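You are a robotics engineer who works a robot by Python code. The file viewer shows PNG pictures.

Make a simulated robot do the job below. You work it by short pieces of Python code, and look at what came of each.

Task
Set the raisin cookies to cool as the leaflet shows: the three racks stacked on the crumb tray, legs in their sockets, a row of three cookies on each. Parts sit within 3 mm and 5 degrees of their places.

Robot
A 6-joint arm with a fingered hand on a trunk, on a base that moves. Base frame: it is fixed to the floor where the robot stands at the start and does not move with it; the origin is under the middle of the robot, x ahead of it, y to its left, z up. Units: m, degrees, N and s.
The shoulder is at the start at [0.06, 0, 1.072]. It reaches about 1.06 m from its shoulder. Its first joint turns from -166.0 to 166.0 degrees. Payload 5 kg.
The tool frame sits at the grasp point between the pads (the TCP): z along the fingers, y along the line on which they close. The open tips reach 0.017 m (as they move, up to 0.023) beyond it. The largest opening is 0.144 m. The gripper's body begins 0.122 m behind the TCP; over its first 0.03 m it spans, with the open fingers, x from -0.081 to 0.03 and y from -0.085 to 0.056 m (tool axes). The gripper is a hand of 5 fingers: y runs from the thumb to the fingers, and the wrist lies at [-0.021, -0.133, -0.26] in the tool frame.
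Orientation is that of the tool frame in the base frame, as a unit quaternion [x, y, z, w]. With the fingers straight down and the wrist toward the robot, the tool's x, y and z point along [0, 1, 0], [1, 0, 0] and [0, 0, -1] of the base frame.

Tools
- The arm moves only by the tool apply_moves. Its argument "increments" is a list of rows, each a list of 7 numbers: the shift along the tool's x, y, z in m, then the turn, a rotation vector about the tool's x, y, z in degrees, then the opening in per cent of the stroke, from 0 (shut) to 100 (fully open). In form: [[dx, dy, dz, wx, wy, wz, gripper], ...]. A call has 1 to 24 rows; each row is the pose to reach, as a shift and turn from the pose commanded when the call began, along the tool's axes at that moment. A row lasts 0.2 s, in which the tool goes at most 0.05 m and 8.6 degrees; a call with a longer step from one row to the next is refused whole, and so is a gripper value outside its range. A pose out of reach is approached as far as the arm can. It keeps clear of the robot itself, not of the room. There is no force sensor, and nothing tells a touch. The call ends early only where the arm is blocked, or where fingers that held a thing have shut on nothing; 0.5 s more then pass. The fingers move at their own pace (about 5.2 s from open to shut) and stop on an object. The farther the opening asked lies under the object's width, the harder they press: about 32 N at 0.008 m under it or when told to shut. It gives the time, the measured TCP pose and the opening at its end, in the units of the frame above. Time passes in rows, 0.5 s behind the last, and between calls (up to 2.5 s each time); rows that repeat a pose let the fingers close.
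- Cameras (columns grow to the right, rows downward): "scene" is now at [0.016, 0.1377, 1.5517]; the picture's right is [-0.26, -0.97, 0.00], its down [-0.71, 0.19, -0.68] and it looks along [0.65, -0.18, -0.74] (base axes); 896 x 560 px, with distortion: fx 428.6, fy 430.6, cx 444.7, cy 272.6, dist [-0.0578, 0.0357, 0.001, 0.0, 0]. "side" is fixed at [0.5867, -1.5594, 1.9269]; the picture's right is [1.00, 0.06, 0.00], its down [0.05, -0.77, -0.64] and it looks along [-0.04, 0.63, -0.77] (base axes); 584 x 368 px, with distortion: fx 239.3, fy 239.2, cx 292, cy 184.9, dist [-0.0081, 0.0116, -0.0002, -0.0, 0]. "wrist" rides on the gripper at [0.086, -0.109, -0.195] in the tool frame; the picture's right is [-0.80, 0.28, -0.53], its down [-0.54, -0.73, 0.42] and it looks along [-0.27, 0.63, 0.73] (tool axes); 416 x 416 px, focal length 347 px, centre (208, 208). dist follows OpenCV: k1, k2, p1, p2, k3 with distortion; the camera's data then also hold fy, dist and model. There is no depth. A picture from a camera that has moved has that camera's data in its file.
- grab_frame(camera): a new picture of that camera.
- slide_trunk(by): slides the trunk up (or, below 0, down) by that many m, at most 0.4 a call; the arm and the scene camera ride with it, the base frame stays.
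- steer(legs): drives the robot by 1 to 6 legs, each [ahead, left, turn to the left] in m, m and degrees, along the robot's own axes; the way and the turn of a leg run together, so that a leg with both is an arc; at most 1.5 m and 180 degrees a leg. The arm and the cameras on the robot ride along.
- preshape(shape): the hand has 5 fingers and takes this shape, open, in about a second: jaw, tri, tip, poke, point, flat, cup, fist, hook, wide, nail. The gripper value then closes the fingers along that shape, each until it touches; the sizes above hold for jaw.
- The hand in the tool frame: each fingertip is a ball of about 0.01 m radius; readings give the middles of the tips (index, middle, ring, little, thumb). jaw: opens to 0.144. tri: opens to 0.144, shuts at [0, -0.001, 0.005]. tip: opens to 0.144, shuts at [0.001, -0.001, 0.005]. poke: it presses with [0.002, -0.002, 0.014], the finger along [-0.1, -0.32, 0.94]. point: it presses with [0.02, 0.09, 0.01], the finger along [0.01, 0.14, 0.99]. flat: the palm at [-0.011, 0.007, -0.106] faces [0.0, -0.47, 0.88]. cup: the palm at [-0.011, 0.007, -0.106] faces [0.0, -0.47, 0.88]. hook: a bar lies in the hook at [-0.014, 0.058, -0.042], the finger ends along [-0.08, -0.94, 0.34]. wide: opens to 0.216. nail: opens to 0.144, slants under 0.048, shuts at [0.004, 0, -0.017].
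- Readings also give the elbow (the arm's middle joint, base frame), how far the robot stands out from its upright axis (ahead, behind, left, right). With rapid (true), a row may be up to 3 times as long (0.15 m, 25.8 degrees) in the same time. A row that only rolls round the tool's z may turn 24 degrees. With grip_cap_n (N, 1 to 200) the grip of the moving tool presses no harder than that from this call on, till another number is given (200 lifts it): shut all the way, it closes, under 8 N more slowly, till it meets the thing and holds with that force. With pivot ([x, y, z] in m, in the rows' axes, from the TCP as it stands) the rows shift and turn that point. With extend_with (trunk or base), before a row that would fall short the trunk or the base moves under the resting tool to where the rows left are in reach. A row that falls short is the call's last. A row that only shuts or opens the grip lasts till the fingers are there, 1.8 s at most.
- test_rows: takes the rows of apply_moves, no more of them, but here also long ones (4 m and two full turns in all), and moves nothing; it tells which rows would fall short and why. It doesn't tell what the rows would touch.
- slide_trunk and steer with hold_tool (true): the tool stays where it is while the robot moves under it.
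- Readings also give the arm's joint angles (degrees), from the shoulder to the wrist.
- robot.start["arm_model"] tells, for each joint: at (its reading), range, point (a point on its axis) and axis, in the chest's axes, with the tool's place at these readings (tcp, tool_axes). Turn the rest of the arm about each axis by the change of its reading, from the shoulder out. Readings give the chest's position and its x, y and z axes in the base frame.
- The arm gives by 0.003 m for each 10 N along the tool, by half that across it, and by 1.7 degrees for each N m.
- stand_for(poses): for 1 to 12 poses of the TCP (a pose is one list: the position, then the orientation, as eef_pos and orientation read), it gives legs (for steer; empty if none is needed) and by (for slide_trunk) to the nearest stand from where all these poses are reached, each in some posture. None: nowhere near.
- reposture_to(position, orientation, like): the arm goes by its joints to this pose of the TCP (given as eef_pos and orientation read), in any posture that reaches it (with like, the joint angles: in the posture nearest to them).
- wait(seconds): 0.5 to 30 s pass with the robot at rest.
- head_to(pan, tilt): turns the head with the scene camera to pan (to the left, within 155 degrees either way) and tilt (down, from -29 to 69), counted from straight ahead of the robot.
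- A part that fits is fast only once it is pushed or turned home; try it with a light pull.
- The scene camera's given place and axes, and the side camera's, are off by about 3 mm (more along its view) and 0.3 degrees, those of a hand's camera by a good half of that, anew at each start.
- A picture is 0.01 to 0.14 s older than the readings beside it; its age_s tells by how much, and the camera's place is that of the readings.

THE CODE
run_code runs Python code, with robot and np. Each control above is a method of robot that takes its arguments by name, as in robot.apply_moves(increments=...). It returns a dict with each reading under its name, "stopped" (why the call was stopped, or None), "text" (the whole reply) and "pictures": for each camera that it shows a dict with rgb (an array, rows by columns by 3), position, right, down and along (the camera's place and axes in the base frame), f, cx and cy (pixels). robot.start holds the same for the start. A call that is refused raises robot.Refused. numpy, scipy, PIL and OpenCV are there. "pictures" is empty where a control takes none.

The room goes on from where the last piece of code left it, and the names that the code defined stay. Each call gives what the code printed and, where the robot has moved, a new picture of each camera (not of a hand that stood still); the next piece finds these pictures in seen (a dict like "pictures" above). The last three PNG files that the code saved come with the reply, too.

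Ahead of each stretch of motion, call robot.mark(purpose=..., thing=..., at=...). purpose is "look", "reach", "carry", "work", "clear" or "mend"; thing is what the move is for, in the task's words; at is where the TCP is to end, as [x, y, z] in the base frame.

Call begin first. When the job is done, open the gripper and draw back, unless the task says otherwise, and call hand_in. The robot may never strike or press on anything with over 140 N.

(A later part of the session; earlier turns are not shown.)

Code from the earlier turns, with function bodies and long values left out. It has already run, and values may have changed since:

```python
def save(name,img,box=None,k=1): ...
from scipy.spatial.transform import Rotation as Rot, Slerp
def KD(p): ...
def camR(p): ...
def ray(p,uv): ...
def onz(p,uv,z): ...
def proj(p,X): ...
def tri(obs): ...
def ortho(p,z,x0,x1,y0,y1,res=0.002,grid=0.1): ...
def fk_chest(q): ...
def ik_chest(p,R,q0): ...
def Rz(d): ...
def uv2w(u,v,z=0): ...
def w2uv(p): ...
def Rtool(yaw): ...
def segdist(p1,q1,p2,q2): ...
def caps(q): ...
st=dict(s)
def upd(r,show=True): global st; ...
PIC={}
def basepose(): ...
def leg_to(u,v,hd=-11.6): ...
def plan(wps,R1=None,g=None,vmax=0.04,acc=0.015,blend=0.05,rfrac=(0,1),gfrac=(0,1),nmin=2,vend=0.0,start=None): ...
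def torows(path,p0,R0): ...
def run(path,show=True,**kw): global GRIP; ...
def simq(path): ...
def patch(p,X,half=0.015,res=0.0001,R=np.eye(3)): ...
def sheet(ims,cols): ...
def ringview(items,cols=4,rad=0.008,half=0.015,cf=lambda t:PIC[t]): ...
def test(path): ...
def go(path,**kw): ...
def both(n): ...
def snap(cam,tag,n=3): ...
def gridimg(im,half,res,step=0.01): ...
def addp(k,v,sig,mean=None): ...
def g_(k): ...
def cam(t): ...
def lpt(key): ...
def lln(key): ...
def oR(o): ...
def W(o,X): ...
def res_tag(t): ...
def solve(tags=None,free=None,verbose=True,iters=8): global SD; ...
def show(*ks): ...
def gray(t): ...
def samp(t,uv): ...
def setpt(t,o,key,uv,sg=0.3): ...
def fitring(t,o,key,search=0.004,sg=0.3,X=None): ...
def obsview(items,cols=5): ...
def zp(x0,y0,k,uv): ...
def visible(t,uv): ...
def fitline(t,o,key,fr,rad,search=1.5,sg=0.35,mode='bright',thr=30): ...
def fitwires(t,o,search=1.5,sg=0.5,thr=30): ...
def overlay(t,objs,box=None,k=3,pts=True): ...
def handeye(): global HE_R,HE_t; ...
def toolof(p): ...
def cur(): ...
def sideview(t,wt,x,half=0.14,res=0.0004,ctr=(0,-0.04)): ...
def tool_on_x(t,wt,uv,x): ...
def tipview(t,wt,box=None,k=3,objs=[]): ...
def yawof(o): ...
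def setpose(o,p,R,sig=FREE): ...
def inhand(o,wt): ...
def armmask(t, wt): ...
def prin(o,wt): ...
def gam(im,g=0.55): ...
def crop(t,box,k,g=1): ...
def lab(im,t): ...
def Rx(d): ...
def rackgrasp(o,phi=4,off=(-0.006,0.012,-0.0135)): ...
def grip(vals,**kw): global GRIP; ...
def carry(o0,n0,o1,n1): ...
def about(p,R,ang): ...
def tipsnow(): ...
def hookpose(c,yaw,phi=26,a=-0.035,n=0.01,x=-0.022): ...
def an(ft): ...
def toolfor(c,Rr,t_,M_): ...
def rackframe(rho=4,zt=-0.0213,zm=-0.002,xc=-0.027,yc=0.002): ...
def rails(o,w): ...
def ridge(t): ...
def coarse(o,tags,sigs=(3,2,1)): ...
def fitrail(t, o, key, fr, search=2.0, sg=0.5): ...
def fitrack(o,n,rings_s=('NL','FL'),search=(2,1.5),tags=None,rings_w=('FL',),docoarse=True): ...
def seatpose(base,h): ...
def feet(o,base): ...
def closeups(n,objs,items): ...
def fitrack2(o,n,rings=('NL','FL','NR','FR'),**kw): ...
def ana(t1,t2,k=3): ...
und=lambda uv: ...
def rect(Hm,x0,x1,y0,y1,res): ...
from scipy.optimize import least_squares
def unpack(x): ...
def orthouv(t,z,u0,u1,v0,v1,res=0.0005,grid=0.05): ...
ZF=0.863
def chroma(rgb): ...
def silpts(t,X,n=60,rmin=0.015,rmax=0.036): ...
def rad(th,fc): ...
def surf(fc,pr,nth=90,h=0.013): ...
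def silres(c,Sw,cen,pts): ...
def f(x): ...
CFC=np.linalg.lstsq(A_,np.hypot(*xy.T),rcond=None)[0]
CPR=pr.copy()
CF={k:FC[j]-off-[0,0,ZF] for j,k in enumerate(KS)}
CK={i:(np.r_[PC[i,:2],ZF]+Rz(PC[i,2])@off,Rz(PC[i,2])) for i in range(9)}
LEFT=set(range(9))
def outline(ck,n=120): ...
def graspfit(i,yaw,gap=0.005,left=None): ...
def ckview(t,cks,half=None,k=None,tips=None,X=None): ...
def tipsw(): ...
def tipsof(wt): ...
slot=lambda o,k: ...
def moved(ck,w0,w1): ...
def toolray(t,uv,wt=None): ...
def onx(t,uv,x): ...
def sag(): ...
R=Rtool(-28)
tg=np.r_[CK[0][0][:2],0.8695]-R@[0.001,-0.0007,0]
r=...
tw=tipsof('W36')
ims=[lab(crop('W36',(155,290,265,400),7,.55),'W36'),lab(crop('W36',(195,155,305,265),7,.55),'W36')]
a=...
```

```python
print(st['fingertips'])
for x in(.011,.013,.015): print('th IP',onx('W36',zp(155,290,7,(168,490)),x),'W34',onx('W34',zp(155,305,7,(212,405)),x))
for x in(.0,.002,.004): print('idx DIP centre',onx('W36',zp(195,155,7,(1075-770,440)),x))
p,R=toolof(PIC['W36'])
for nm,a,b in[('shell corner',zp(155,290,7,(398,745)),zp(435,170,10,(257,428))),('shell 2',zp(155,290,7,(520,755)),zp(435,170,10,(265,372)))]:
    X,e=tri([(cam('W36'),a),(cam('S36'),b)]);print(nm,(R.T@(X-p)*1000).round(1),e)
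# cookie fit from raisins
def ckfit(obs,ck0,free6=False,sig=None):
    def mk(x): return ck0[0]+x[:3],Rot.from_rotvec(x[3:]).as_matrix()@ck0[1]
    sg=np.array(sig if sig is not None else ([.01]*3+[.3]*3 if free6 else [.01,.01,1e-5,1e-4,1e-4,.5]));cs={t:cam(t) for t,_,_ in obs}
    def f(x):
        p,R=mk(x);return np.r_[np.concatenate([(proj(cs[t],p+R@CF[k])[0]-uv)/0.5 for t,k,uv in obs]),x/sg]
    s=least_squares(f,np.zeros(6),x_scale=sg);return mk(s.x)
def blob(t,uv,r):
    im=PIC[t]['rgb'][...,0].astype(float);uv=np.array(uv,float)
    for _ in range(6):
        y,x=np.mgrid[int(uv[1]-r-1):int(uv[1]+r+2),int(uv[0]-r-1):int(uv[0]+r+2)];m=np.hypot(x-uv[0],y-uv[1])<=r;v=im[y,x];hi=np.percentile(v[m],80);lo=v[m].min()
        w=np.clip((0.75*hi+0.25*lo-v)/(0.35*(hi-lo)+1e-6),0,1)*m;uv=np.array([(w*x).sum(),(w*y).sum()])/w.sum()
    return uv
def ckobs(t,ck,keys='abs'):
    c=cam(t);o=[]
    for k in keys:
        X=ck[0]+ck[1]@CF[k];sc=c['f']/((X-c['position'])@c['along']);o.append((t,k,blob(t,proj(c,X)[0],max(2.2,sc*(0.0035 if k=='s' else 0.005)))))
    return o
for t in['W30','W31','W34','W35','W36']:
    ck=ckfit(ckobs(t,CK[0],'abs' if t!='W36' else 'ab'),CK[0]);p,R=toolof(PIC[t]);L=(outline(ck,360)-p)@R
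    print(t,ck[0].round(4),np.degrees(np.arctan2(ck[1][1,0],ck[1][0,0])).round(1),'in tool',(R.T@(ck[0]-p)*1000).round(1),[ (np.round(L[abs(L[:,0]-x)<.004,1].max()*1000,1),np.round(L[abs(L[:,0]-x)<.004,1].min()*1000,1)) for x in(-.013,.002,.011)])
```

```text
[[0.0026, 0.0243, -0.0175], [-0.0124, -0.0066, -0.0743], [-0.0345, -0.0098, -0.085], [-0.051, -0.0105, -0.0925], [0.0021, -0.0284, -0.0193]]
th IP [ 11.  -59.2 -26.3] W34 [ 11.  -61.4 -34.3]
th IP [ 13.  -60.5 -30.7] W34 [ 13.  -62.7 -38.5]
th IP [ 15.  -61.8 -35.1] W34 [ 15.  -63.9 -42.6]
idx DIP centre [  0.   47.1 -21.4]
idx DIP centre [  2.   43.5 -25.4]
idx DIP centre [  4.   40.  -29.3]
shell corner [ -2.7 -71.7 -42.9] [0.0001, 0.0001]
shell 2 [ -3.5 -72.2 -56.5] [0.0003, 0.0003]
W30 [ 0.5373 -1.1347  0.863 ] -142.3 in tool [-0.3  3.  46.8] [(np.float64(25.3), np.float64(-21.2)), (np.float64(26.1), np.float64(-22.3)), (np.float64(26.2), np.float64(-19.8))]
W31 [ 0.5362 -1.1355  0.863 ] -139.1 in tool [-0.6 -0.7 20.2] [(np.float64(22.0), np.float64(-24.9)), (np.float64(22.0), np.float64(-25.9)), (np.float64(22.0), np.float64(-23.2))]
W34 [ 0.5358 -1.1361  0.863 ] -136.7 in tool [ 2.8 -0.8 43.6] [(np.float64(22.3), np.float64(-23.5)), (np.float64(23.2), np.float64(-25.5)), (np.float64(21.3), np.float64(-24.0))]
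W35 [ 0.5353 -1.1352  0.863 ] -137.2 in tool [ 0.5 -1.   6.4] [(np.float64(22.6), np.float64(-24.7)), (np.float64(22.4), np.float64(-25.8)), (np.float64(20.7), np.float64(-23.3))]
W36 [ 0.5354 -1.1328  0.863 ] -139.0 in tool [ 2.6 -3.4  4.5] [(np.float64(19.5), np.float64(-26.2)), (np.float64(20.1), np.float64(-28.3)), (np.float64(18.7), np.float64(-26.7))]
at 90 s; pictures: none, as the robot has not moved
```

```python
CK[0]=ckfit(ckobs('W36',CK[0],'ab'),CK[0])
from scipy.spatial import cKDTree
def sheetpts():
    out=[]
    for h in np.linspace(0,1,9):
        u0,u1,v0,v1=.690-.007*h,.9635+.006*h,-1.243-.007*h,-.9655+.008*h;rc=.012+.007*h;z=ZF+.021*h
        for (cu,cv,a0) in[(u1-rc,v1-rc,0),(u0+rc,v1-rc,90),(u0+rc,v0+rc,180),(u1-rc,v0+rc,270)]:
            out+=[uv2w(cu+rc*np.cos(a),cv+rc*np.sin(a),z) for a in np.radians(np.linspace(a0,a0+90,15))]
        for u in np.arange(u0+rc,u1-rc,.002): out+=[uv2w(u,v0,z),uv2w(u,v1,z)]
        for v in np.arange(v0+rc,v1-rc,.002): out+=[uv2w(u0,v,z),uv2w(u1,v,z)]
    return np.array(out)
SHT=cKDTree(sheetpts());CS=surf(CFC,CPR).reshape(-1,3)
# spheres (x, y, height, radius) of the nail pinch standing on the floor
NAILS=np.vstack([np.linspace([0,-.035,.0135,.0105],[0,-.067,.023,.0125],6),np.linspace([0,.034,.012,.009],[0,.055,.020,.011],5),np.linspace([0,.055,.020,.011],[0,.072,.046,.012],5)[1:]])
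def nailclear(c,yaw,others):
    R=Rtool(yaw);P=c+NAILS[:,:3]*[1,1,-1]@R.T;a=(SHT.query(P)[0]-NAILS[:,3]).min()
    b=min([(np.linalg.norm((CS@CK[j][1].T+CK[j][0])[None]-P[:,None],axis=2).min(1)-NAILS[:,3]).min() for j in others if np.linalg.norm(CK[j][0]-c)<.13]+[.05])
    return round(a*1000),round(b*1000)
def pinchq(ck,yaw):
    from scipy.spatial import ConvexHull
    L=((outline(ck,360)-ck[0])@Rtool(yaw))[:,:2];L=L[ConvexHull(L).vertices];o=[]
    for s in(1,-1):
        M=L[s*L[:,1]>0];M=M[M[:,0].argsort()];y=np.interp([-.005,0,.005],M[:,0],M[:,1]);o.append((y[1],np.degrees(np.arctan((y[2]-y[0])/.01))))
    return round((o[0][0]-o[1][0])*1000,1),round(o[0][1]),round(o[1][1])
print([(a,pinchq((np.zeros(3),np.eye(3)),a)) for a in range(0,180,10)])
for i in range(9):
    cy=np.degrees(np.arctan2(CK[i][1][1,0],CK[i][1][0,0]))
    print(i,np.round(w2uv(CK[i][0])[:2],3),' '.join('%d:(%d,%d|%d)'%(y,*nailclear(CK[i][0],y,LEFT-{i}),(y-cy)%180) for y in range(-100,81,10)))
```

```text
[(0, (np.float64(53.9), -1, 5)), (10, (np.float64(54.1), -5, 6)), (20, (np.float64(54.1), -6, 4)), (30, (np.float64(53.7), -4, -5)), (40, (np.float64(52.8), 0, -14)), (50, (np.float64(51.6), 4, -19)), (60, (np.float64(50.4), 4, -17)), (70, (np.float64(49.6), 0, -10)), (80, (np.float64(49.0), -7, -1)), (90, (np.float64(48.4), -14, 6)), (100, (np.float64(47.8), -15, 9)), (110, (np.float64(47.5), -9, 9)), (120, (np.float64(47.9), 1, 7)), (130, (np.float64(48.7), 10, 4)), (140, (np.float64(50.1), 16, 3)), (150, (np.float64(51.6), 14, 4)), (160, (np.float64(52.8), 7, 5)), (170, (np.float64(53.5), 4, 3))]
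0 [ 0.752 -1.002] -100:(-9,0|38) -90:(-9,4|48) -80:(-10,11|58) -70:(-9,19|68) -60:(-11,18|78) -50:(-9,10|88) -40:(-4,5|98) -30:(-6,2|108) -20:(-9,2|118) -10:(-9,3|128) 0:(-8,7|138) 10:(-5,14|148) 20:(0,23|158) 30:(-4,15|168) 40:(-9,7|178) 50:(-10,1|8) 60:(-10,-3|18) 70:(-8,-3|28) 80:(-8,-2|38)
1 [ 0.739 -1.079] -100:(39,-2|173) -90:(29,1|3) -80:(18,8|13) -70:(8,14|23) -60:(-1,7|33) -50:(-8,3|43) -40:(-9,1|53) -30:(-11,2|63) -20:(-10,6|73) -10:(-10,13|83) 0:(-9,21|93) 10:(-12,23|103) 20:(-10,22|113) 30:(-6,16|123) 40:(2,8|133) 50:(11,2|143) 60:(22,-1|153) 70:(32,-2|163) 80:(41,-1|173)
2 [ 0.746 -1.186] -100:(-4,9|131) -90:(-3,10|141) -80:(-1,16|151) -70:(4,25|161) -60:(6,26|171) -50:(-2,18|1) -40:(-8,10|11) -30:(-10,3|21) -20:(-9,0|31) -10:(-10,-1|41) 0:(-9,2|51) 10:(-10,7|61) 20:(-6,14|71) 30:(0,12|81) 40:(-1,12|91) 50:(-7,14|101) 60:(-10,20|111) 70:(-10,20|121) 80:(-9,18|131)
3 [ 0.833 -1.02 ] -100:(-10,10|177) -90:(-9,15|7) -80:(-10,22|17) -70:(-6,24|27) -60:(0,15|37) -50:(8,6|47) -40:(17,1|57) -30:(27,-1|67) -20:(38,-2|77) -10:(46,-2|87) 0:(37,0|97) 10:(29,5|107) 20:(21,12|117) 30:(13,15|127) 40:(6,17|137) 50:(1,9|147) 60:(-3,4|157) 70:(-4,2|167) 80:(-5,4|177)
4 [ 0.814 -1.114] -100:(56,-2|60) -90:(58,-2|70) -80:(61,-1|80) -70:(66,4|90) -60:(70,5|100) -50:(63,0|110) -40:(57,-1|120) -30:(52,-2|130) -20:(50,1|140) -10:(49,7|150) 0:(50,12|160) 10:(53,16|170) 20:(58,10|0) 30:(65,5|10) 40:(67,4|20) 50:(61,8|30) 60:(57,5|40) 70:(54,0|50) 80:(53,-3|60)
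5 [ 0.826 -1.189] -100:(-6,-3|164) -90:(-5,-3|174) -80:(-3,-2|4) -70:(0,2|14) -60:(6,9|24) -50:(13,14|34) -40:(21,6|44) -30:(30,0|54) -20:(39,-2|64) -10:(44,-2|74) 0:(33,-1|84) 10:(22,4|94) 20:(12,12|104) 30:(4,21|114) 40:(-4,24|124) 50:(-10,16|134) 60:(-9,8|144) 70:(-11,2|154) 80:(-12,-2|164)
6 [ 0.909 -1.026] -100:(-10,0|105) -90:(-9,0|115) -80:(-6,3|125) -70:(-2,8|135) -60:(5,16|145) -50:(4,12|155) -40:(-1,4|165) -30:(-4,-1|175) -20:(-5,-3|5) -10:(-6,-3|15) 0:(-5,-1|25) 10:(-3,4|35) 20:(0,12|45) 30:(6,20|55) 40:(10,19|65) 50:(6,10|75) 60:(2,3|85) 70:(0,-1|95) 80:(-1,-2|105)
7 [ 0.914 -1.105] -100:(41,-3|111) -90:(31,-2|121) -80:(23,1|131) -70:(14,7|141) -60:(6,16|151) -50:(-1,18|161) -40:(-5,23|171) -30:(-8,14|1) -20:(-9,8|11) -10:(-10,5|21) 0:(-9,6|31) 10:(-7,11|41) 20:(-4,20|51) 30:(1,22|61) 40:(8,17|71) 50:(17,8|81) 60:(25,1|91) 70:(34,-1|101) 80:(40,-1|111)
8 [ 0.908 -1.19 ] -100:(-7,0|62) -90:(-6,2|72) -80:(-4,8|82) -70:(0,17|92) -60:(5,25|102) -50:(5,17|112) -40:(0,8|122) -30:(-4,2|132) -20:(-5,-1|142) -10:(-5,-2|152) 0:(-5,-1|162) 10:(-3,3|172) 20:(1,10|2) 30:(3,19|12) 40:(-5,18|22) 50:(-10,11|32) 60:(-10,5|42) 70:(-11,3|52) 80:(-11,4|62)
at 90 s; pictures: none, as the robot has not moved
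```

```python
p,R0=cur();R=Rtool(20);tg=np.r_[CK[3][0][:2],0.876]-R@[0.002,-0.001,0]
robot.mark(purpose='reach',thing='raisin cookie',at=(tg-[0,0,.017]).tolist())
pa=[(p+[0,0,.002],R0,35)];GRIP=35
pa+=plan([p+[0,0,.022],tg+[0,0,.014],tg],R,vmax=.025,acc=.008,blend=.02,rfrac=(0.1,0.95),start=pa[0][:2])
r=go(pa,grip_cap_n=10);print(r['fingertips'],tipsnow()[[0,4]].round(4),sag())
both(37);tw=tipsof('W37');print(tw.round(4))
ck=ckfit(ckobs('W37',CK[3],'ab'),CK[3]);print((ck[0]-CK[3][0])*1000)
save('a.png',sheet([gam(ckview(t+'37',[CK[3]],tips=tw[[0,2]],half=.06,X=tw[[0,2]].mean(0)),.7) for t in 'WS'],2))
```

```text
t 92.7 rows 12 pos [0.6121, -1.168, 0.873] err mm [-1.8 -0.6 -3.4] rot err [ 0.15  0.17 -0.25] w 0.0505 q [16.7, 34.0, 0.0, 73.8, 19.0, 59.9, -81.3] chest [-0.1234, -0.9241, 0.9528]
[[0.0019, 0.0345, -0.0135], [-0.0123, -0.0052, -0.067], [-0.0349, -0.0094, -0.0792], [-0.0516, -0.0118, -0.0886], [0.0014, -0.0372, -0.0144]] [[ 0.0034  0.0357 -0.0155]
 [ 0.0025 -0.0358 -0.0163]] [ 1.   0.9 -1.1]
[[ 0.6424 -1.1558  0.886 ]
 [ 0.61   -1.1828  0.9396]
 [ 0.5751 -1.1805  0.8871]]
[0.4283 1.0834 0.    ]
at 93 s; pictures: scene, wrist, side, a.png
```

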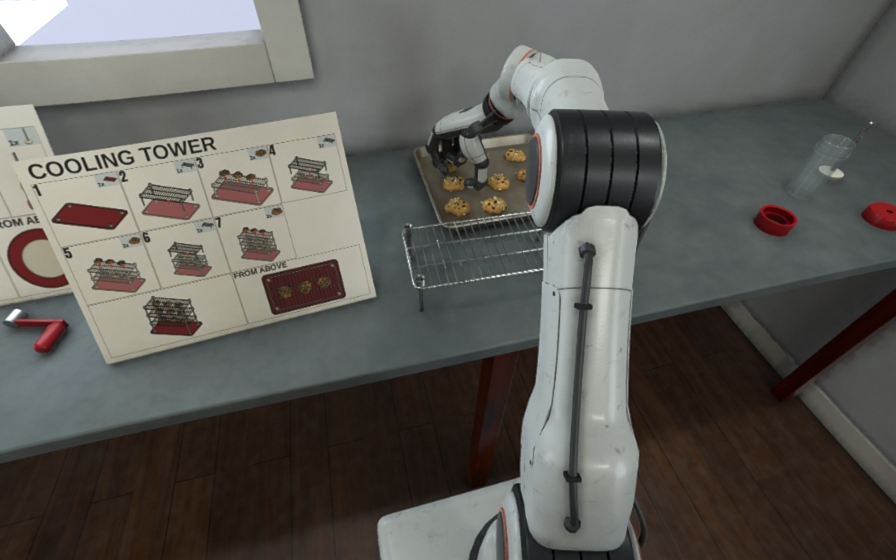

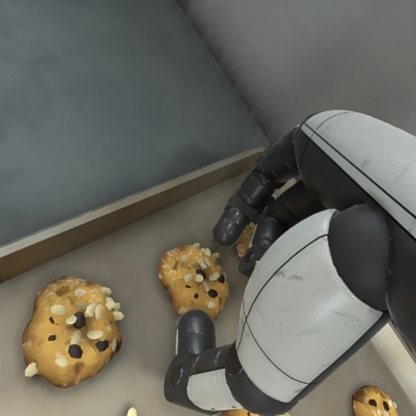

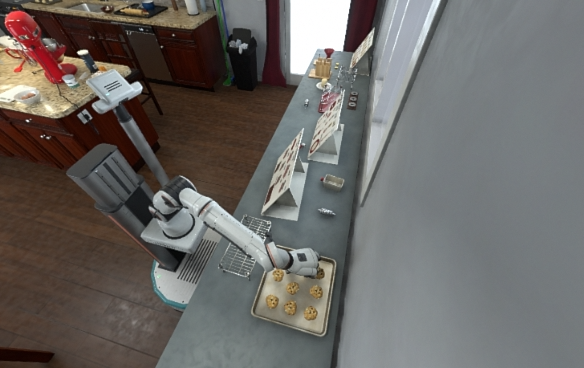

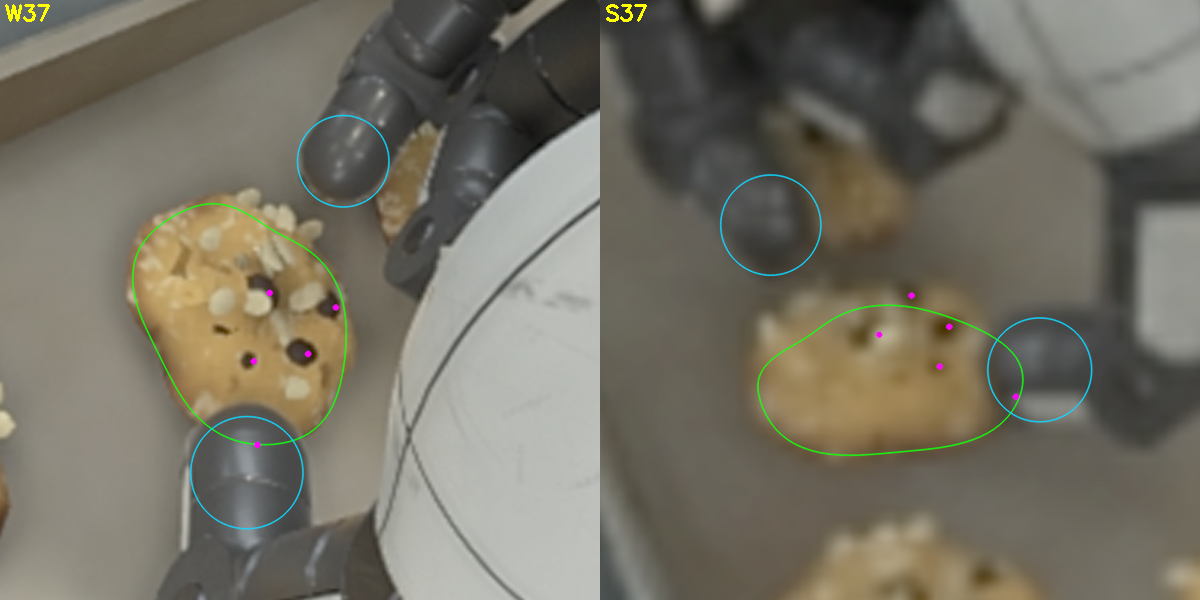

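```python
def hullmid(ck,R,x=0):
    from scipy.spatial import ConvexHull
    L=((outline(ck,360)-ck[0])@R)[:,:2];L=L[ConvexHull(L).vertices];o=[]
    for s in(1,-1):
        M=L[s*L[:,1]>0];M=M[M[:,0].argsort()];o.append(s*np.max(s*np.interp([x-.003,x,x+.003],M[:,0],M[:,1])))
    return (o[0]+o[1])/2
CK[3]=ck;R=Rtool(20);ym=hullmid(ck,R);print(ym)
tg=np.r_[ck[0][:2],0.861]+R@[-0.002,ym+0.0013,0]
r=go(plan([tg+[0,0,.005],tg],R,vmax=.006,acc=.004,blend=.003));print(r['fingertips'],sag(),cur()[0])
both(38)
r=upd(robot.apply_moves(increments=[[0,0,z,0,0,0,0] for z in(.001,.002,.003,.003,.003)],grip_cap_n=5),show=False);GRIP=0
print(r['t'],r['stopped'],r['grip_width'],r['fingertips'],sag(),cur()[0],tipsnow()[[0,4]].round(4))
both(39);ims=[]
for n in(38,39):
    tw=tipsof('W%d'%n);print(tw[[0,2]].round(4));ims+=[gam(ckview(t+str(n),[CK[3]],tips=tw[[0,2]],half=.055,X=tw[[0,2]].mean(0)),.7) for t in 'WS']
save('a.png',sheet(ims,2))
```

```text
-0.0011994735037109076
t 94.0 rows 4 pos [0.6133, -1.1671, 0.8627] err mm [0.8 0.3 1.6] rot err [-0.03 -0.2   0.3 ] w 0.0505 q [16.6, 34.5, 0.0, 74.6, 20.3, 58.4, -82.4] chest [-0.1234, -0.9241, 0.9528]
[[0.0019, 0.0345, -0.0135], [-0.0123, -0.0052, -0.067], [-0.0349, -0.0094, -0.0792], [-0.0516, -0.0118, -0.0886], [0.0014, -0.0372, -0.0144]] [ 0.9 -0.2  1. ] [ 0.6127 -1.1676  0.8626]
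95.5 None 0.0399 [[0.0029, 0.0304, -0.016], [-0.0124, -0.006, -0.0776], [-0.0357, -0.0089, -0.0876], [-0.0518, -0.0094, -0.096], [0.0021, -0.0317, -0.0182]] [-0.2  0.3  3.2] [ 0.6126 -1.1675  0.8622] [[ 0.0032  0.0304 -0.0137]
 [ 0.0025 -0.0316 -0.0149]]
[[ 0.6444 -1.1538  0.8762]
 [ 0.5773 -1.1792  0.8769]]
[[ 0.64   -1.1542  0.8783]
 [ 0.582  -1.1764  0.8803]]
at 95 s; pictures: scene, wrist, side, a.png
```

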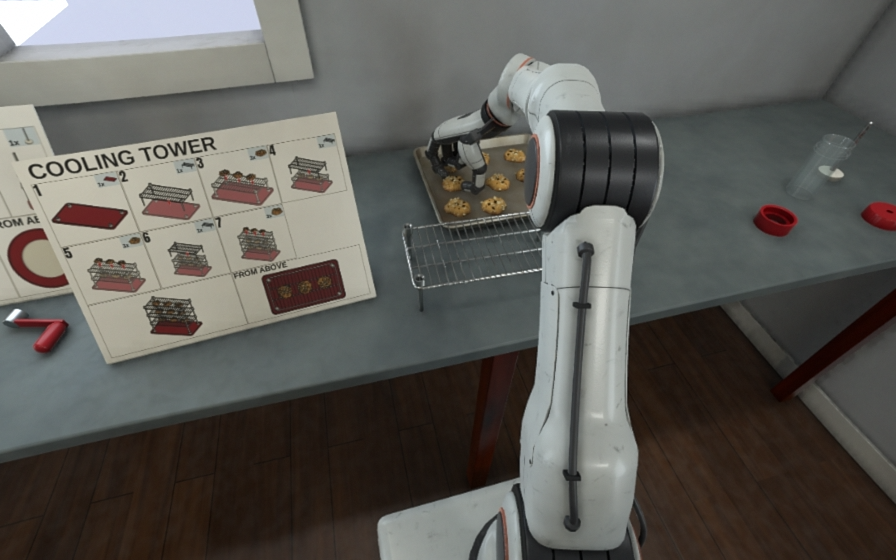

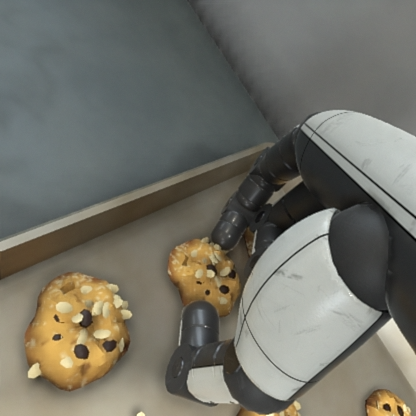

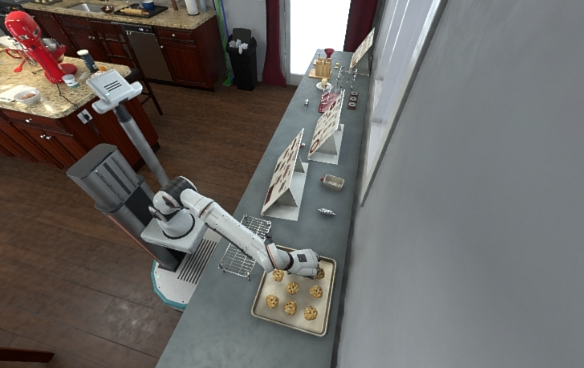

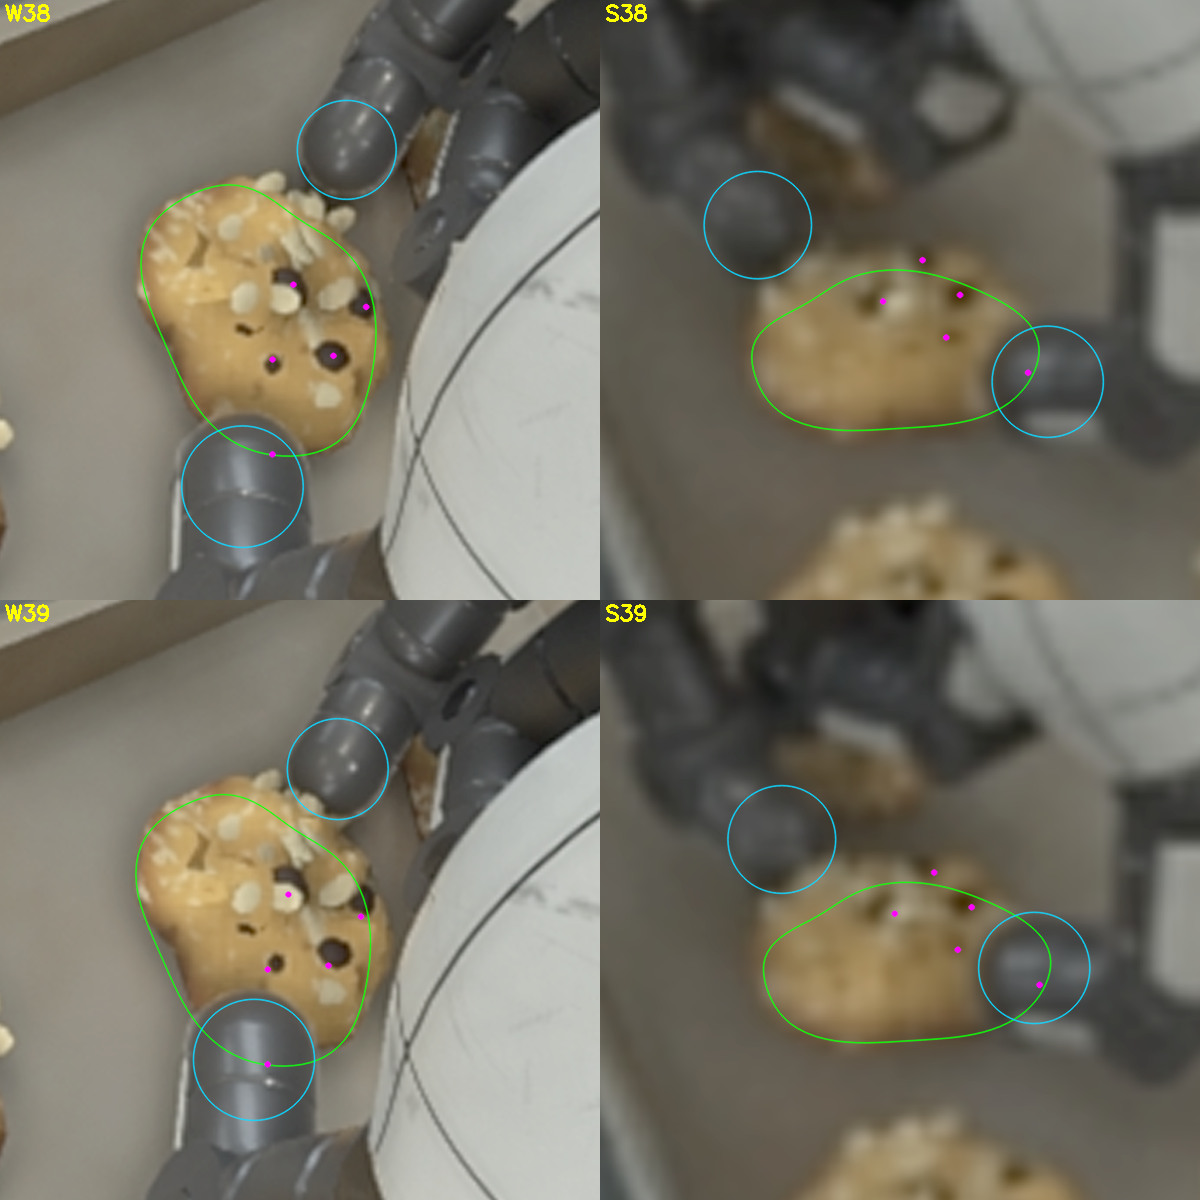

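```python
ck39=ckfit(ckobs('W39',(CK[3][0]+Rtool(20)@[0,.002,0],CK[3][1]),'as'),CK[3]);print((ck39[0]-CK[3][0])*1000)
robot.mark(purpose='carry',thing='raisin cookie',at=(slot('A26',1)).tolist())
r=upd(robot.apply_moves(increments=[[0,0,-z,0,0,0,0] for z in(.004,.011,.019,.027,.032)]),show=False)
print(r['t'],r['stopped'],r['grip_width'],r['fingertips'],sag(),cur()[0],tipsnow()[[0,4]].round(4))
both(40);snap('side','D40');ck=moved(ck39,'W39','W40');tw=tipsof('W40')
save('a.png',sheet([gam(ckview(t+'40',[ck],tips=tw[[0,2]],half=.055,X=tw[[0,2]].mean(0)),.7) for t in 'WSD'],3))
```

```text
[1.8222 0.6479 0.    ]
96.7 stopped in row 5: the held thing left the tool; the commanded pose is now the measured one 0.0272 [[0.0033, 0.0217, -0.0162], [-0.012, -0.006, -0.0677], [-0.0351, -0.0093, -0.0782], [-0.0507, -0.0122, -0.0871], [0.0037, -0.0241, -0.0175]] [-0.1 -0.2 -0.4] [ 0.611  -1.1671  0.8891] [[ 0.0038  0.0132 -0.016 ]
 [ 0.0032 -0.0169 -0.018 ]]
at 98 s; pictures: scene, wrist, side, a.png
```

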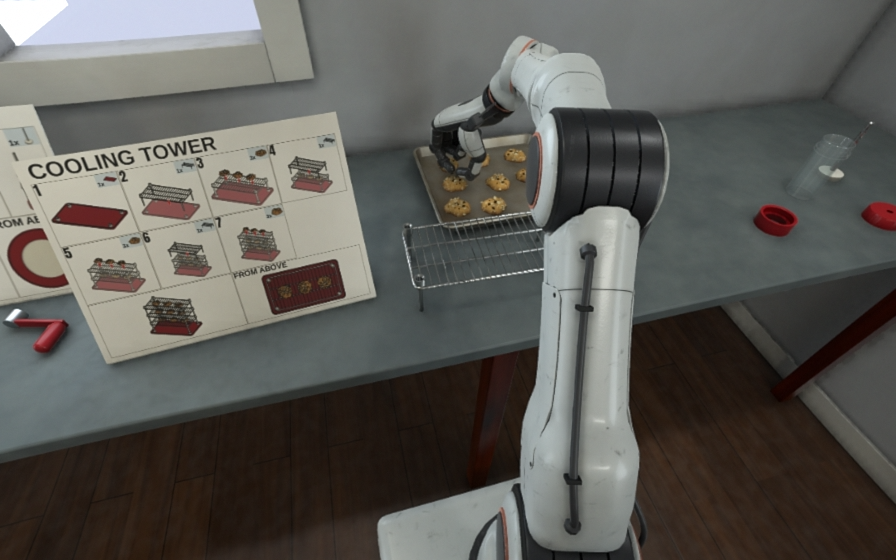

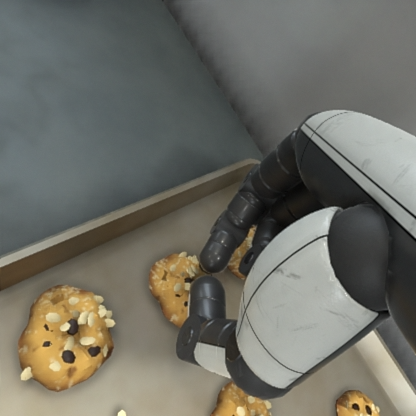

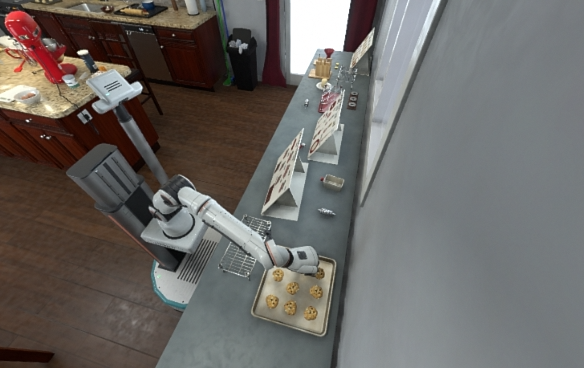

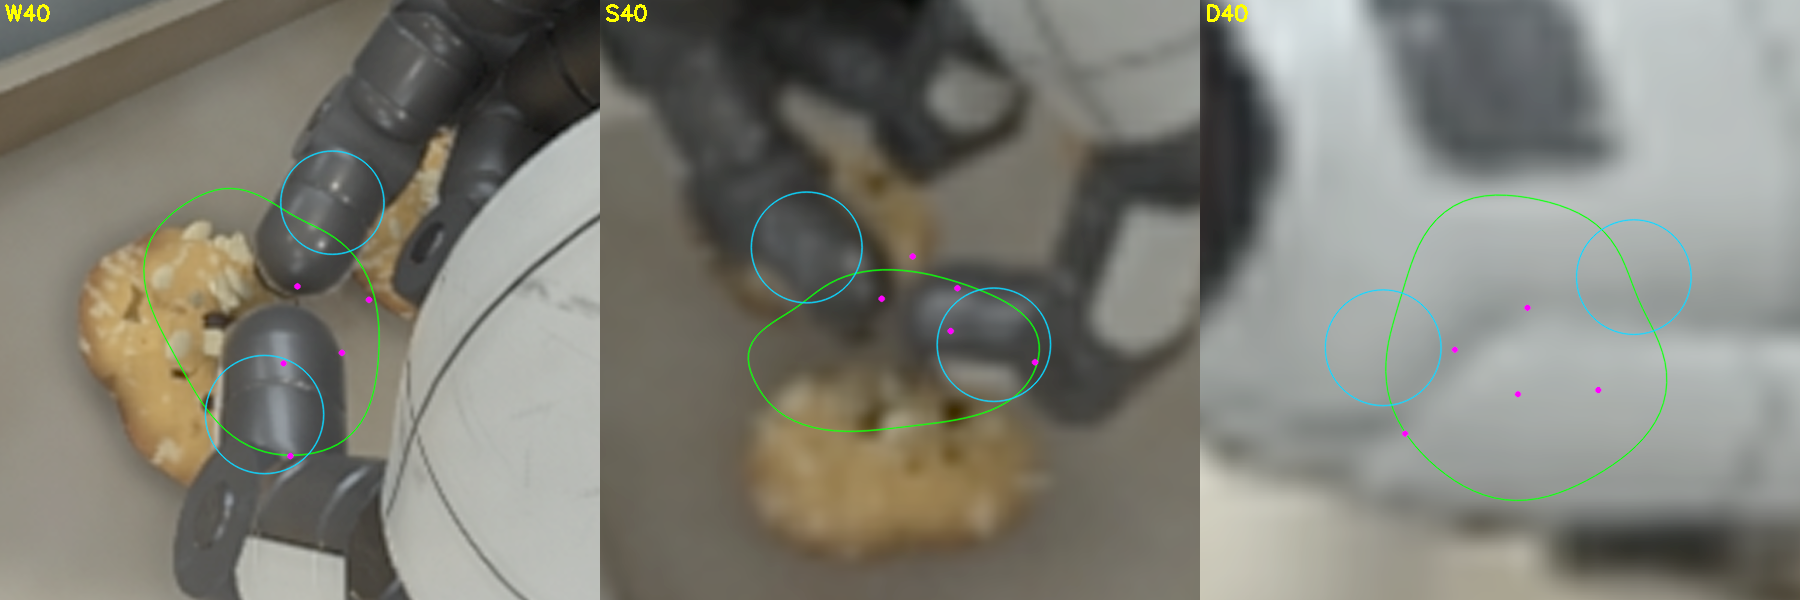

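```python
snap('scene','S41',8);snap('wrist','W41',8);snap('side','D41',8)
print(np.mean([tipsnow() for _ in range(3)],0)[[0,4]].round(4))
tw=tipsw()[[0,2]]
save('a.png',sheet([gam(ckview(t+'41',[],tips=tw,half=.035,X=tw.mean(0)),.45) for t in 'WS']+[gam(ckview(t+'41',[],half=.035,X=tw.mean(0)),.45) for t in 'WS'],2))
save('b.png',sheet([gam(ckview('W39',[],half=.035,X=CK[0][0]+[0,0,.006]),.7),gam(ckview('S38',[],half=.06,X=CK[3][0]+[0,0,.006]),.5),gam(ckview('S39',[],half=.06,X=CK[3][0]+[0,0,.006]),.5)],3))
```

```text
[[ 0.0048  0.0104 -0.015 ]
 [ 0.0034 -0.0146 -0.018 ]]
at 98 s; pictures: scene, wrist, side, a.png, b.png
```

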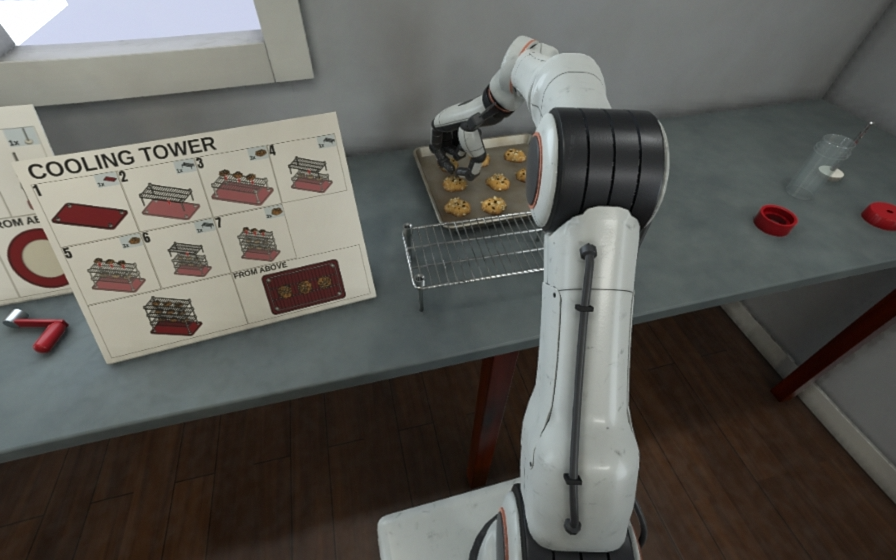

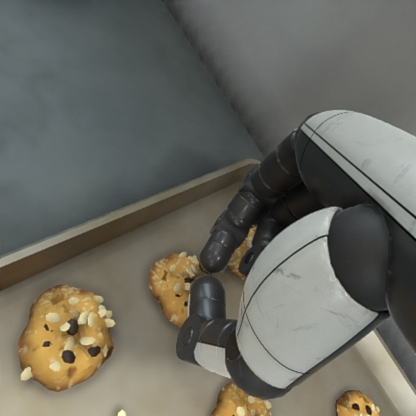

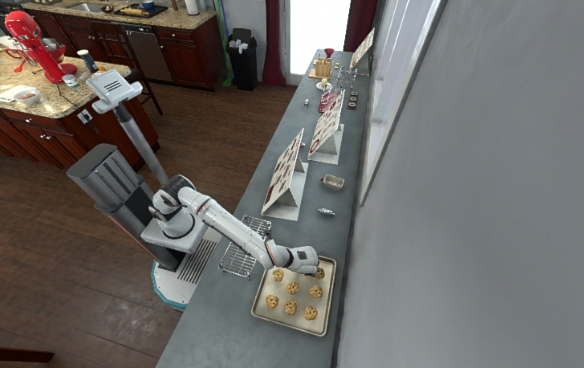

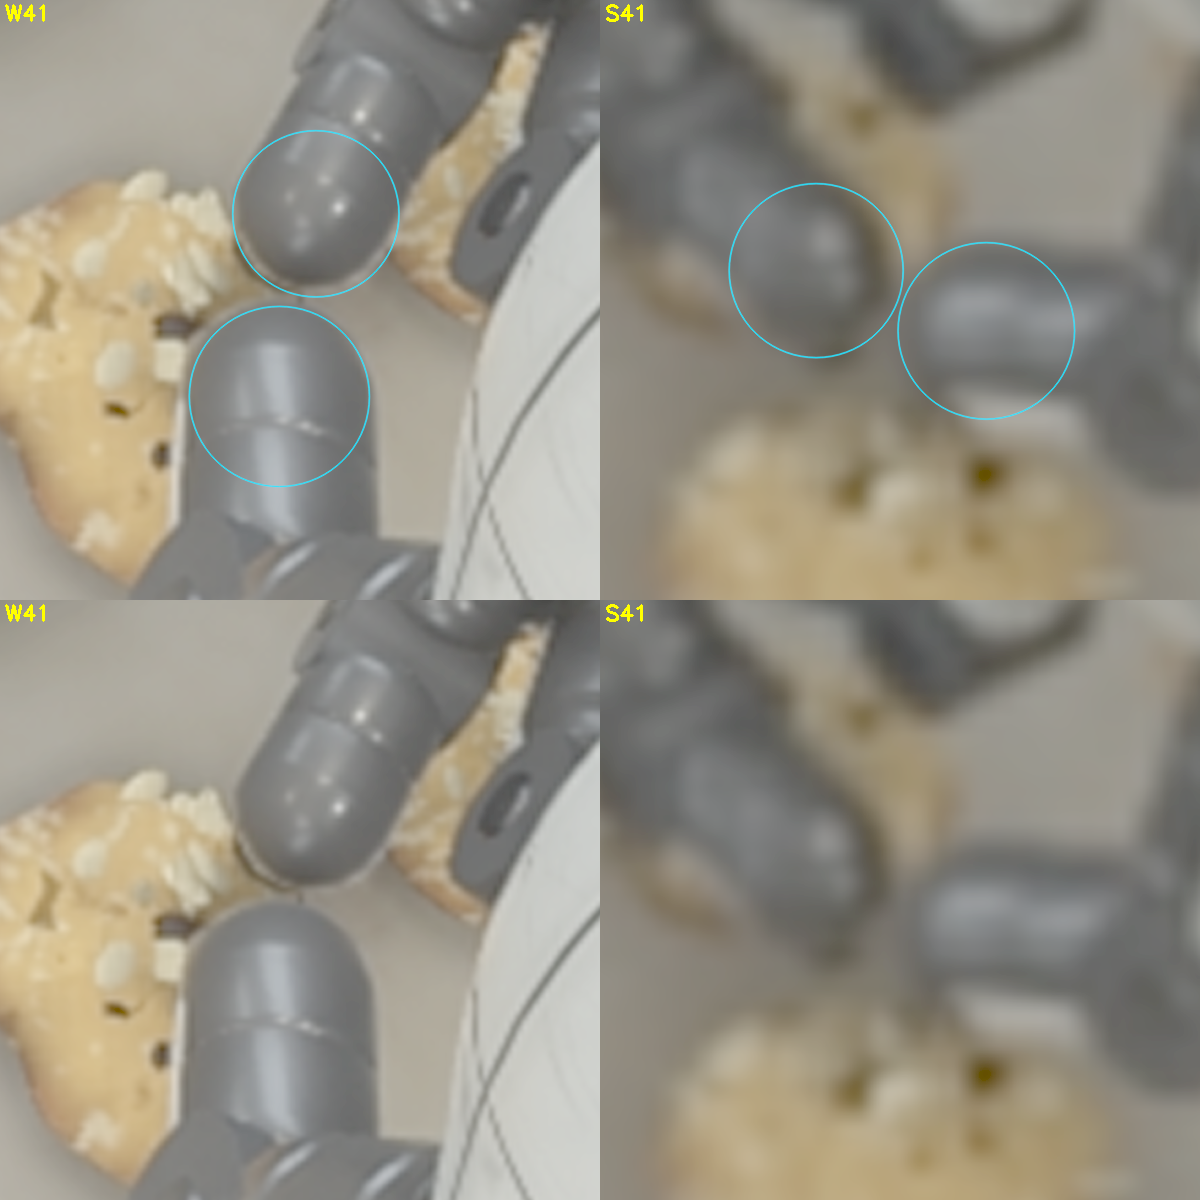

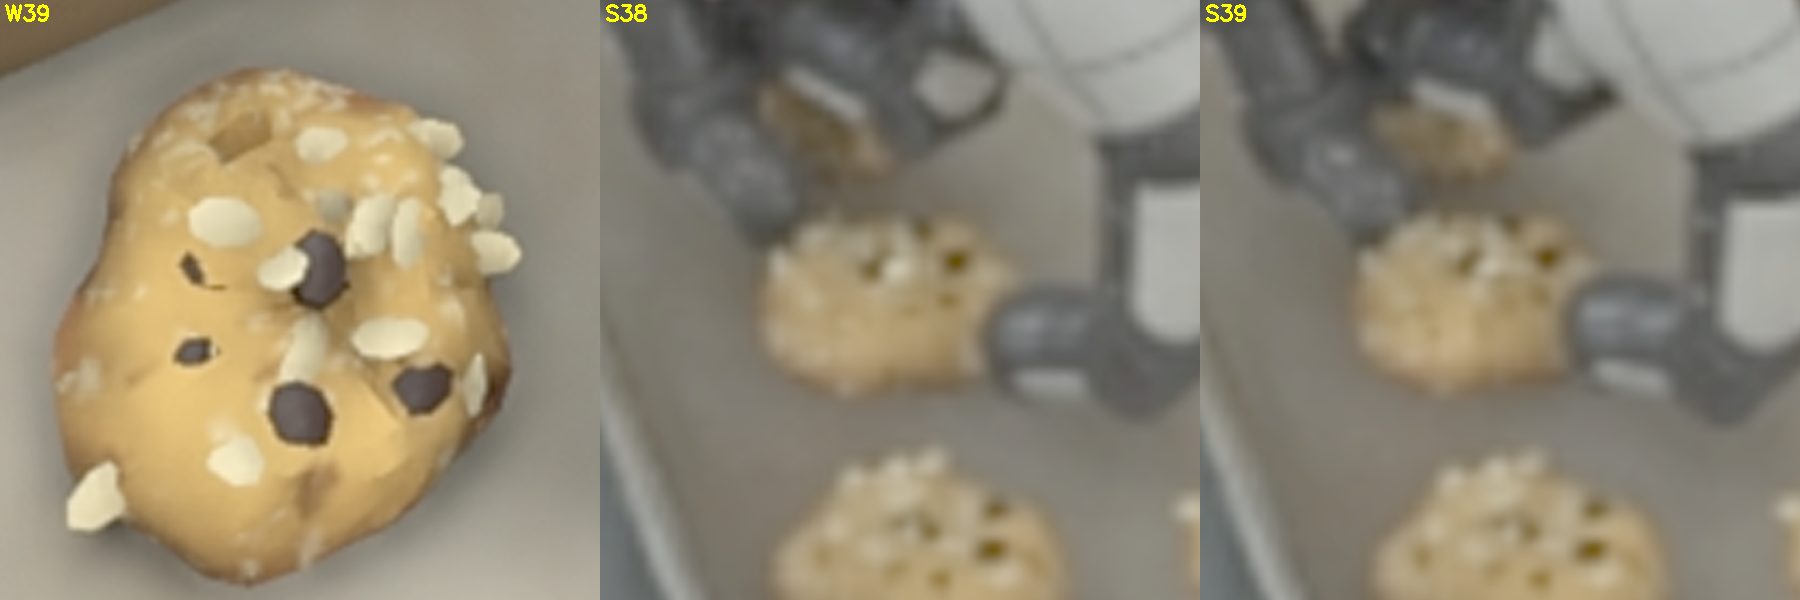

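```python
def ckinv(t,X,half,px):
    c=cam(t);u=np.round(proj(c,X)[0]).astype(int);sc=c['f']/((X-c['position'])@c['along']);h=int(half*sc);k=600/(2*h);return u+(np.array(px)-300)/k
p,R=cur();X0=tw.mean(0)
for nm,a,b in[('idx ball',(313,208),(215,268)),('idx nail',(265,278),(235,362)),('th ball',(279,397),(388,325)),('th nail',(225,330),(315,410))]:
    X,e=tri([(cam('W41'),ckinv('W41',X0,.035,a)),(cam('S41'),ckinv('S41',X0,.035,b))]);print(nm,(R.T@(X-p)*1000).round(1),e)
for a in[(237,245),(265,278),(298,291)]: print([onx('W41',ckinv('W41',X0,.035,a),x) for x in(0,.004,.008)])
for t in['W37','W38','W39','W41']:
    o=ckobs(t,CK[0],'abs');ck=ckfit(o,CK[0],True);print(t,ck[0].round(4))
o=sum([ckobs(t,CK[0],'abs') for t in['W37','W38','W39','W41']],[])+sum([ckobs(t,CK[0],'ab') for t in['S37','S41']],[])
for k in'ab': print(k,tri([(cam(t),uv) for t,kk,uv in o if kk==k]))
```

```text
idx ball [  5.8   9.9 -16.1] [0.0002, 0.0002]
idx nail [ 3.2  7.4 -2.7] [0.0009, 0.0009]
th ball [  4.1 -15.5 -19.5] [0.0, 0.0]
th nail [ 5.7 -4.6 -4. ] [0.0013, 0.0013]
[array([ 0. , 20.1, 16.4]), array([ 4. , 14.2,  6.7]), array([ 8. ,  8.3, -2.9])]
[array([ 0. , 10.4,  3.8]), array([ 4. ,  5. , -5.2]), array([  8. ,  -0.5, -14.3])]
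[array([ 0. ,  4.9, -6.9]), array([  4. ,  -0.3, -15.5]), array([  8. ,  -5.5, -24. ])]
W37 [ 0.5338 -1.1331  0.8612]
W38 [ 0.5339 -1.1331  0.862 ]
W39 [ 0.5349 -1.1332  0.8626]
W41 [ 0.534  -1.1327  0.8614]
a (array([ 0.5249, -1.1412,  0.8764]), [0.0003, 0.0002, 0.0006, 0.0004, 0.0001, 0.0002])
b (array([ 0.534 , -1.1481,  0.8833]), [0.0002, 0.0001, 0.0007, 0.0003, 0.0009, 0.001])
at 98 s; pictures: none, as the robot has not moved
```

```python
robot.mark(purpose='mend',thing='raisin cookie',at=CK[3][0].tolist())
def Rtilt(yaw,lean): return Rtool(yaw)@Rot.from_rotvec([-np.radians(lean),0,0]).as_matrix()
R=Rtilt(20,2.5);print('thumb side dz',(R@[0,-.03,0])[2])
MID=np.array([0.0025,-0.001,-0.017])
ck=ck39;c=np.r_[ck[0][:2],0.888]+Rtool(20)@[0,hullmid(ck,Rtool(20))-0.001,0]
pa=plan([c-R@MID],R,g=33,nmin=8,gfrac=(0,0.01))
r=go(pa,grip_cap_n=24);print(r['fingertips'],tipsnow()[[0,4]].round(4),sag())
both(42);tw=tipsof('W42');print(tw.round(4))
ck=ckfit(ckobs('W42',ck,'abs'),ck);print((ck[0]-ck39[0])*1000)
save('a.png',sheet([gam(ckview(t+'42',[ck],tips=tw[[0,2]],half=.06,X=tw[[0,2]].mean(0)),.7) for t in 'WS'],2))
```

```text
thumb side dz -0.0013085816209600796
t 99.4 rows 8 pos [0.6138, -1.1672, 0.8707] err mm [ 1.4 -0.7 -0.9] rot err [-0.09 -0.05 -0.04] w 0.0444 q [17.3, 33.3, 0.0, 76.0, 23.7, 57.5, -84.6] chest [-0.1234, -0.9242, 0.9528]
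[[0.002, 0.0348, -0.0154], [-0.0118, -0.0049, -0.0668], [-0.0351, -0.0093, -0.0782], [-0.0507, -0.0122, -0.0871], [0.0018, -0.0347, -0.0173]] [[ 0.0033  0.0339 -0.0173]
 [ 0.0029 -0.0354 -0.0174]] [ 1.  -1.3 -0.7]
[[ 0.6464 -1.1549  0.8871]
 [ 0.6116 -1.1821  0.9367]
 [ 0.5811 -1.1788  0.8859]]
[-1.1556  0.0358  0.0001]
at 99 s; pictures: scene, wrist, side, a.png
```

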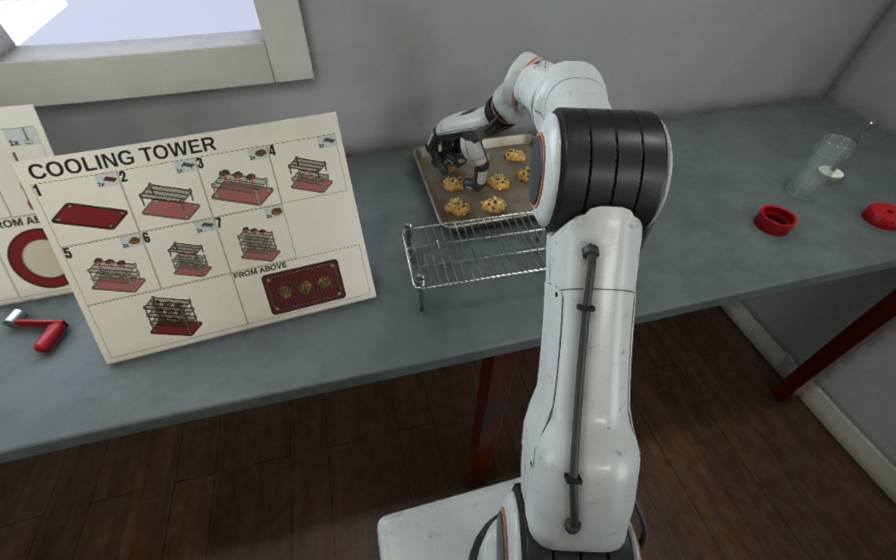

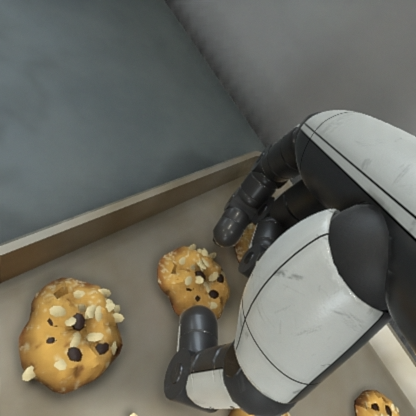

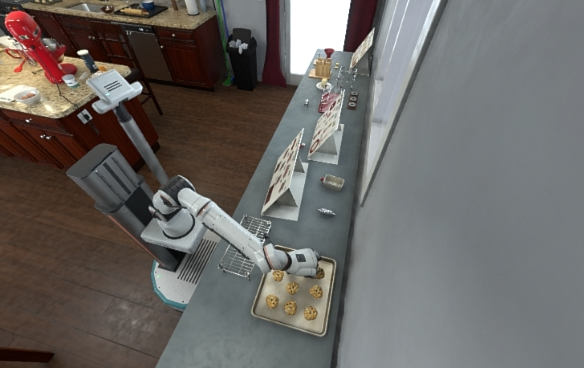

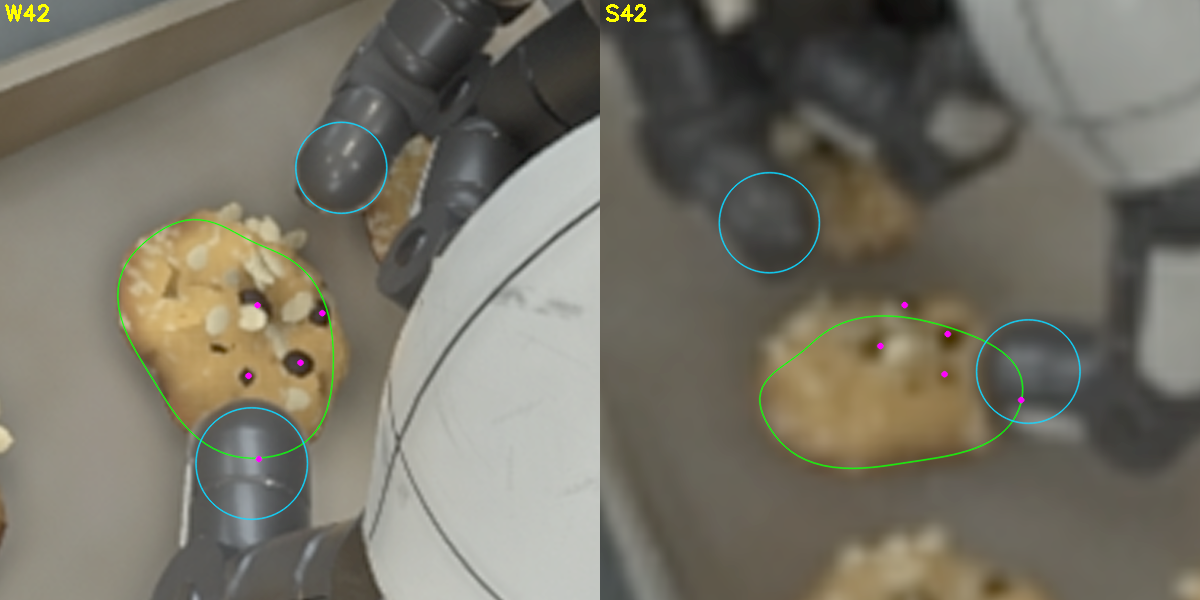

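```python
CK[3]=ck
def offs(ck,wt):
    tw=tipsof(wt)[[0,2]];d=tw[0]-tw[1];d[2]=0;d/=np.linalg.norm(d);n=np.cross([0,0,1],d);O=outline(ck,720);L=O[abs((O-tw.mean(0))@n)<.003]@d
    return dict(idx=round((tw[0]@d-L.max())*1000,1),th=round((L.min()-tw[1]@d)*1000,1),lat=round((ck[0]-tw.mean(0))@n*1000,1),h=((tw[:,2]-ck[0][2])*1000).round(1))
print(offs(ck,'W42'))
MID=np.array([0.002,0,-0.0167]);c=np.r_[ck[0][:2],0.871]+Rtool(20)@[0,hullmid(ck,Rtool(20))-0.0015,0];tg=c-R@MID
r=go(plan([tg+[0,0,.009],tg],R,vmax=.006,acc=.004,blend=.003));print(r['fingertips'],sag(),cur()[0])
both(43);ck=ckfit(ckobs('W43',ck,'abs'),ck);print(offs(ck,'W43'),(ck[0]-CK[3][0])*1000);tw=tipsof('W43')
save('a.png',sheet([gam(ckview(t+'43',[ck],tips=tw[[0,2]],half=.06,X=tw[[0,2]].mean(0)),.6) for t in 'WS'],2))
```

```text
{'idx': np.float64(12.5), 'th': np.float64(8.6), 'lat': np.float64(2.1), 'h': array([24.1, 22.9])}
t 100.5 rows 5 pos [0.6106, -1.1673, 0.858] err mm [-0.8 -1.2  4.2] rot err [-0.19  0.05 -0.04] w 0.0452 q [17.4, 33.5, 0.0, 77.7, 25.1, 55.9, -85.6] chest [-0.1238, -0.924, 0.9529]
[[0.002, 0.0348, -0.0154], [-0.0118, -0.0049, -0.0668], [-0.0351, -0.0093, -0.0782], [-0.0507, -0.0122, -0.0871], [0.0019, -0.0349, -0.0175]] [1.9 0.  3.3] [ 0.6103 -1.1689  0.8585]
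{'idx': np.float64(8.3), 'th': np.float64(13.3), 'lat': np.float64(0.4), 'h': array([12.3, 11.5])} [ 0.0871 -0.3882  0.0001]
at 101 s; pictures: scene, wrist, side, a.png
```

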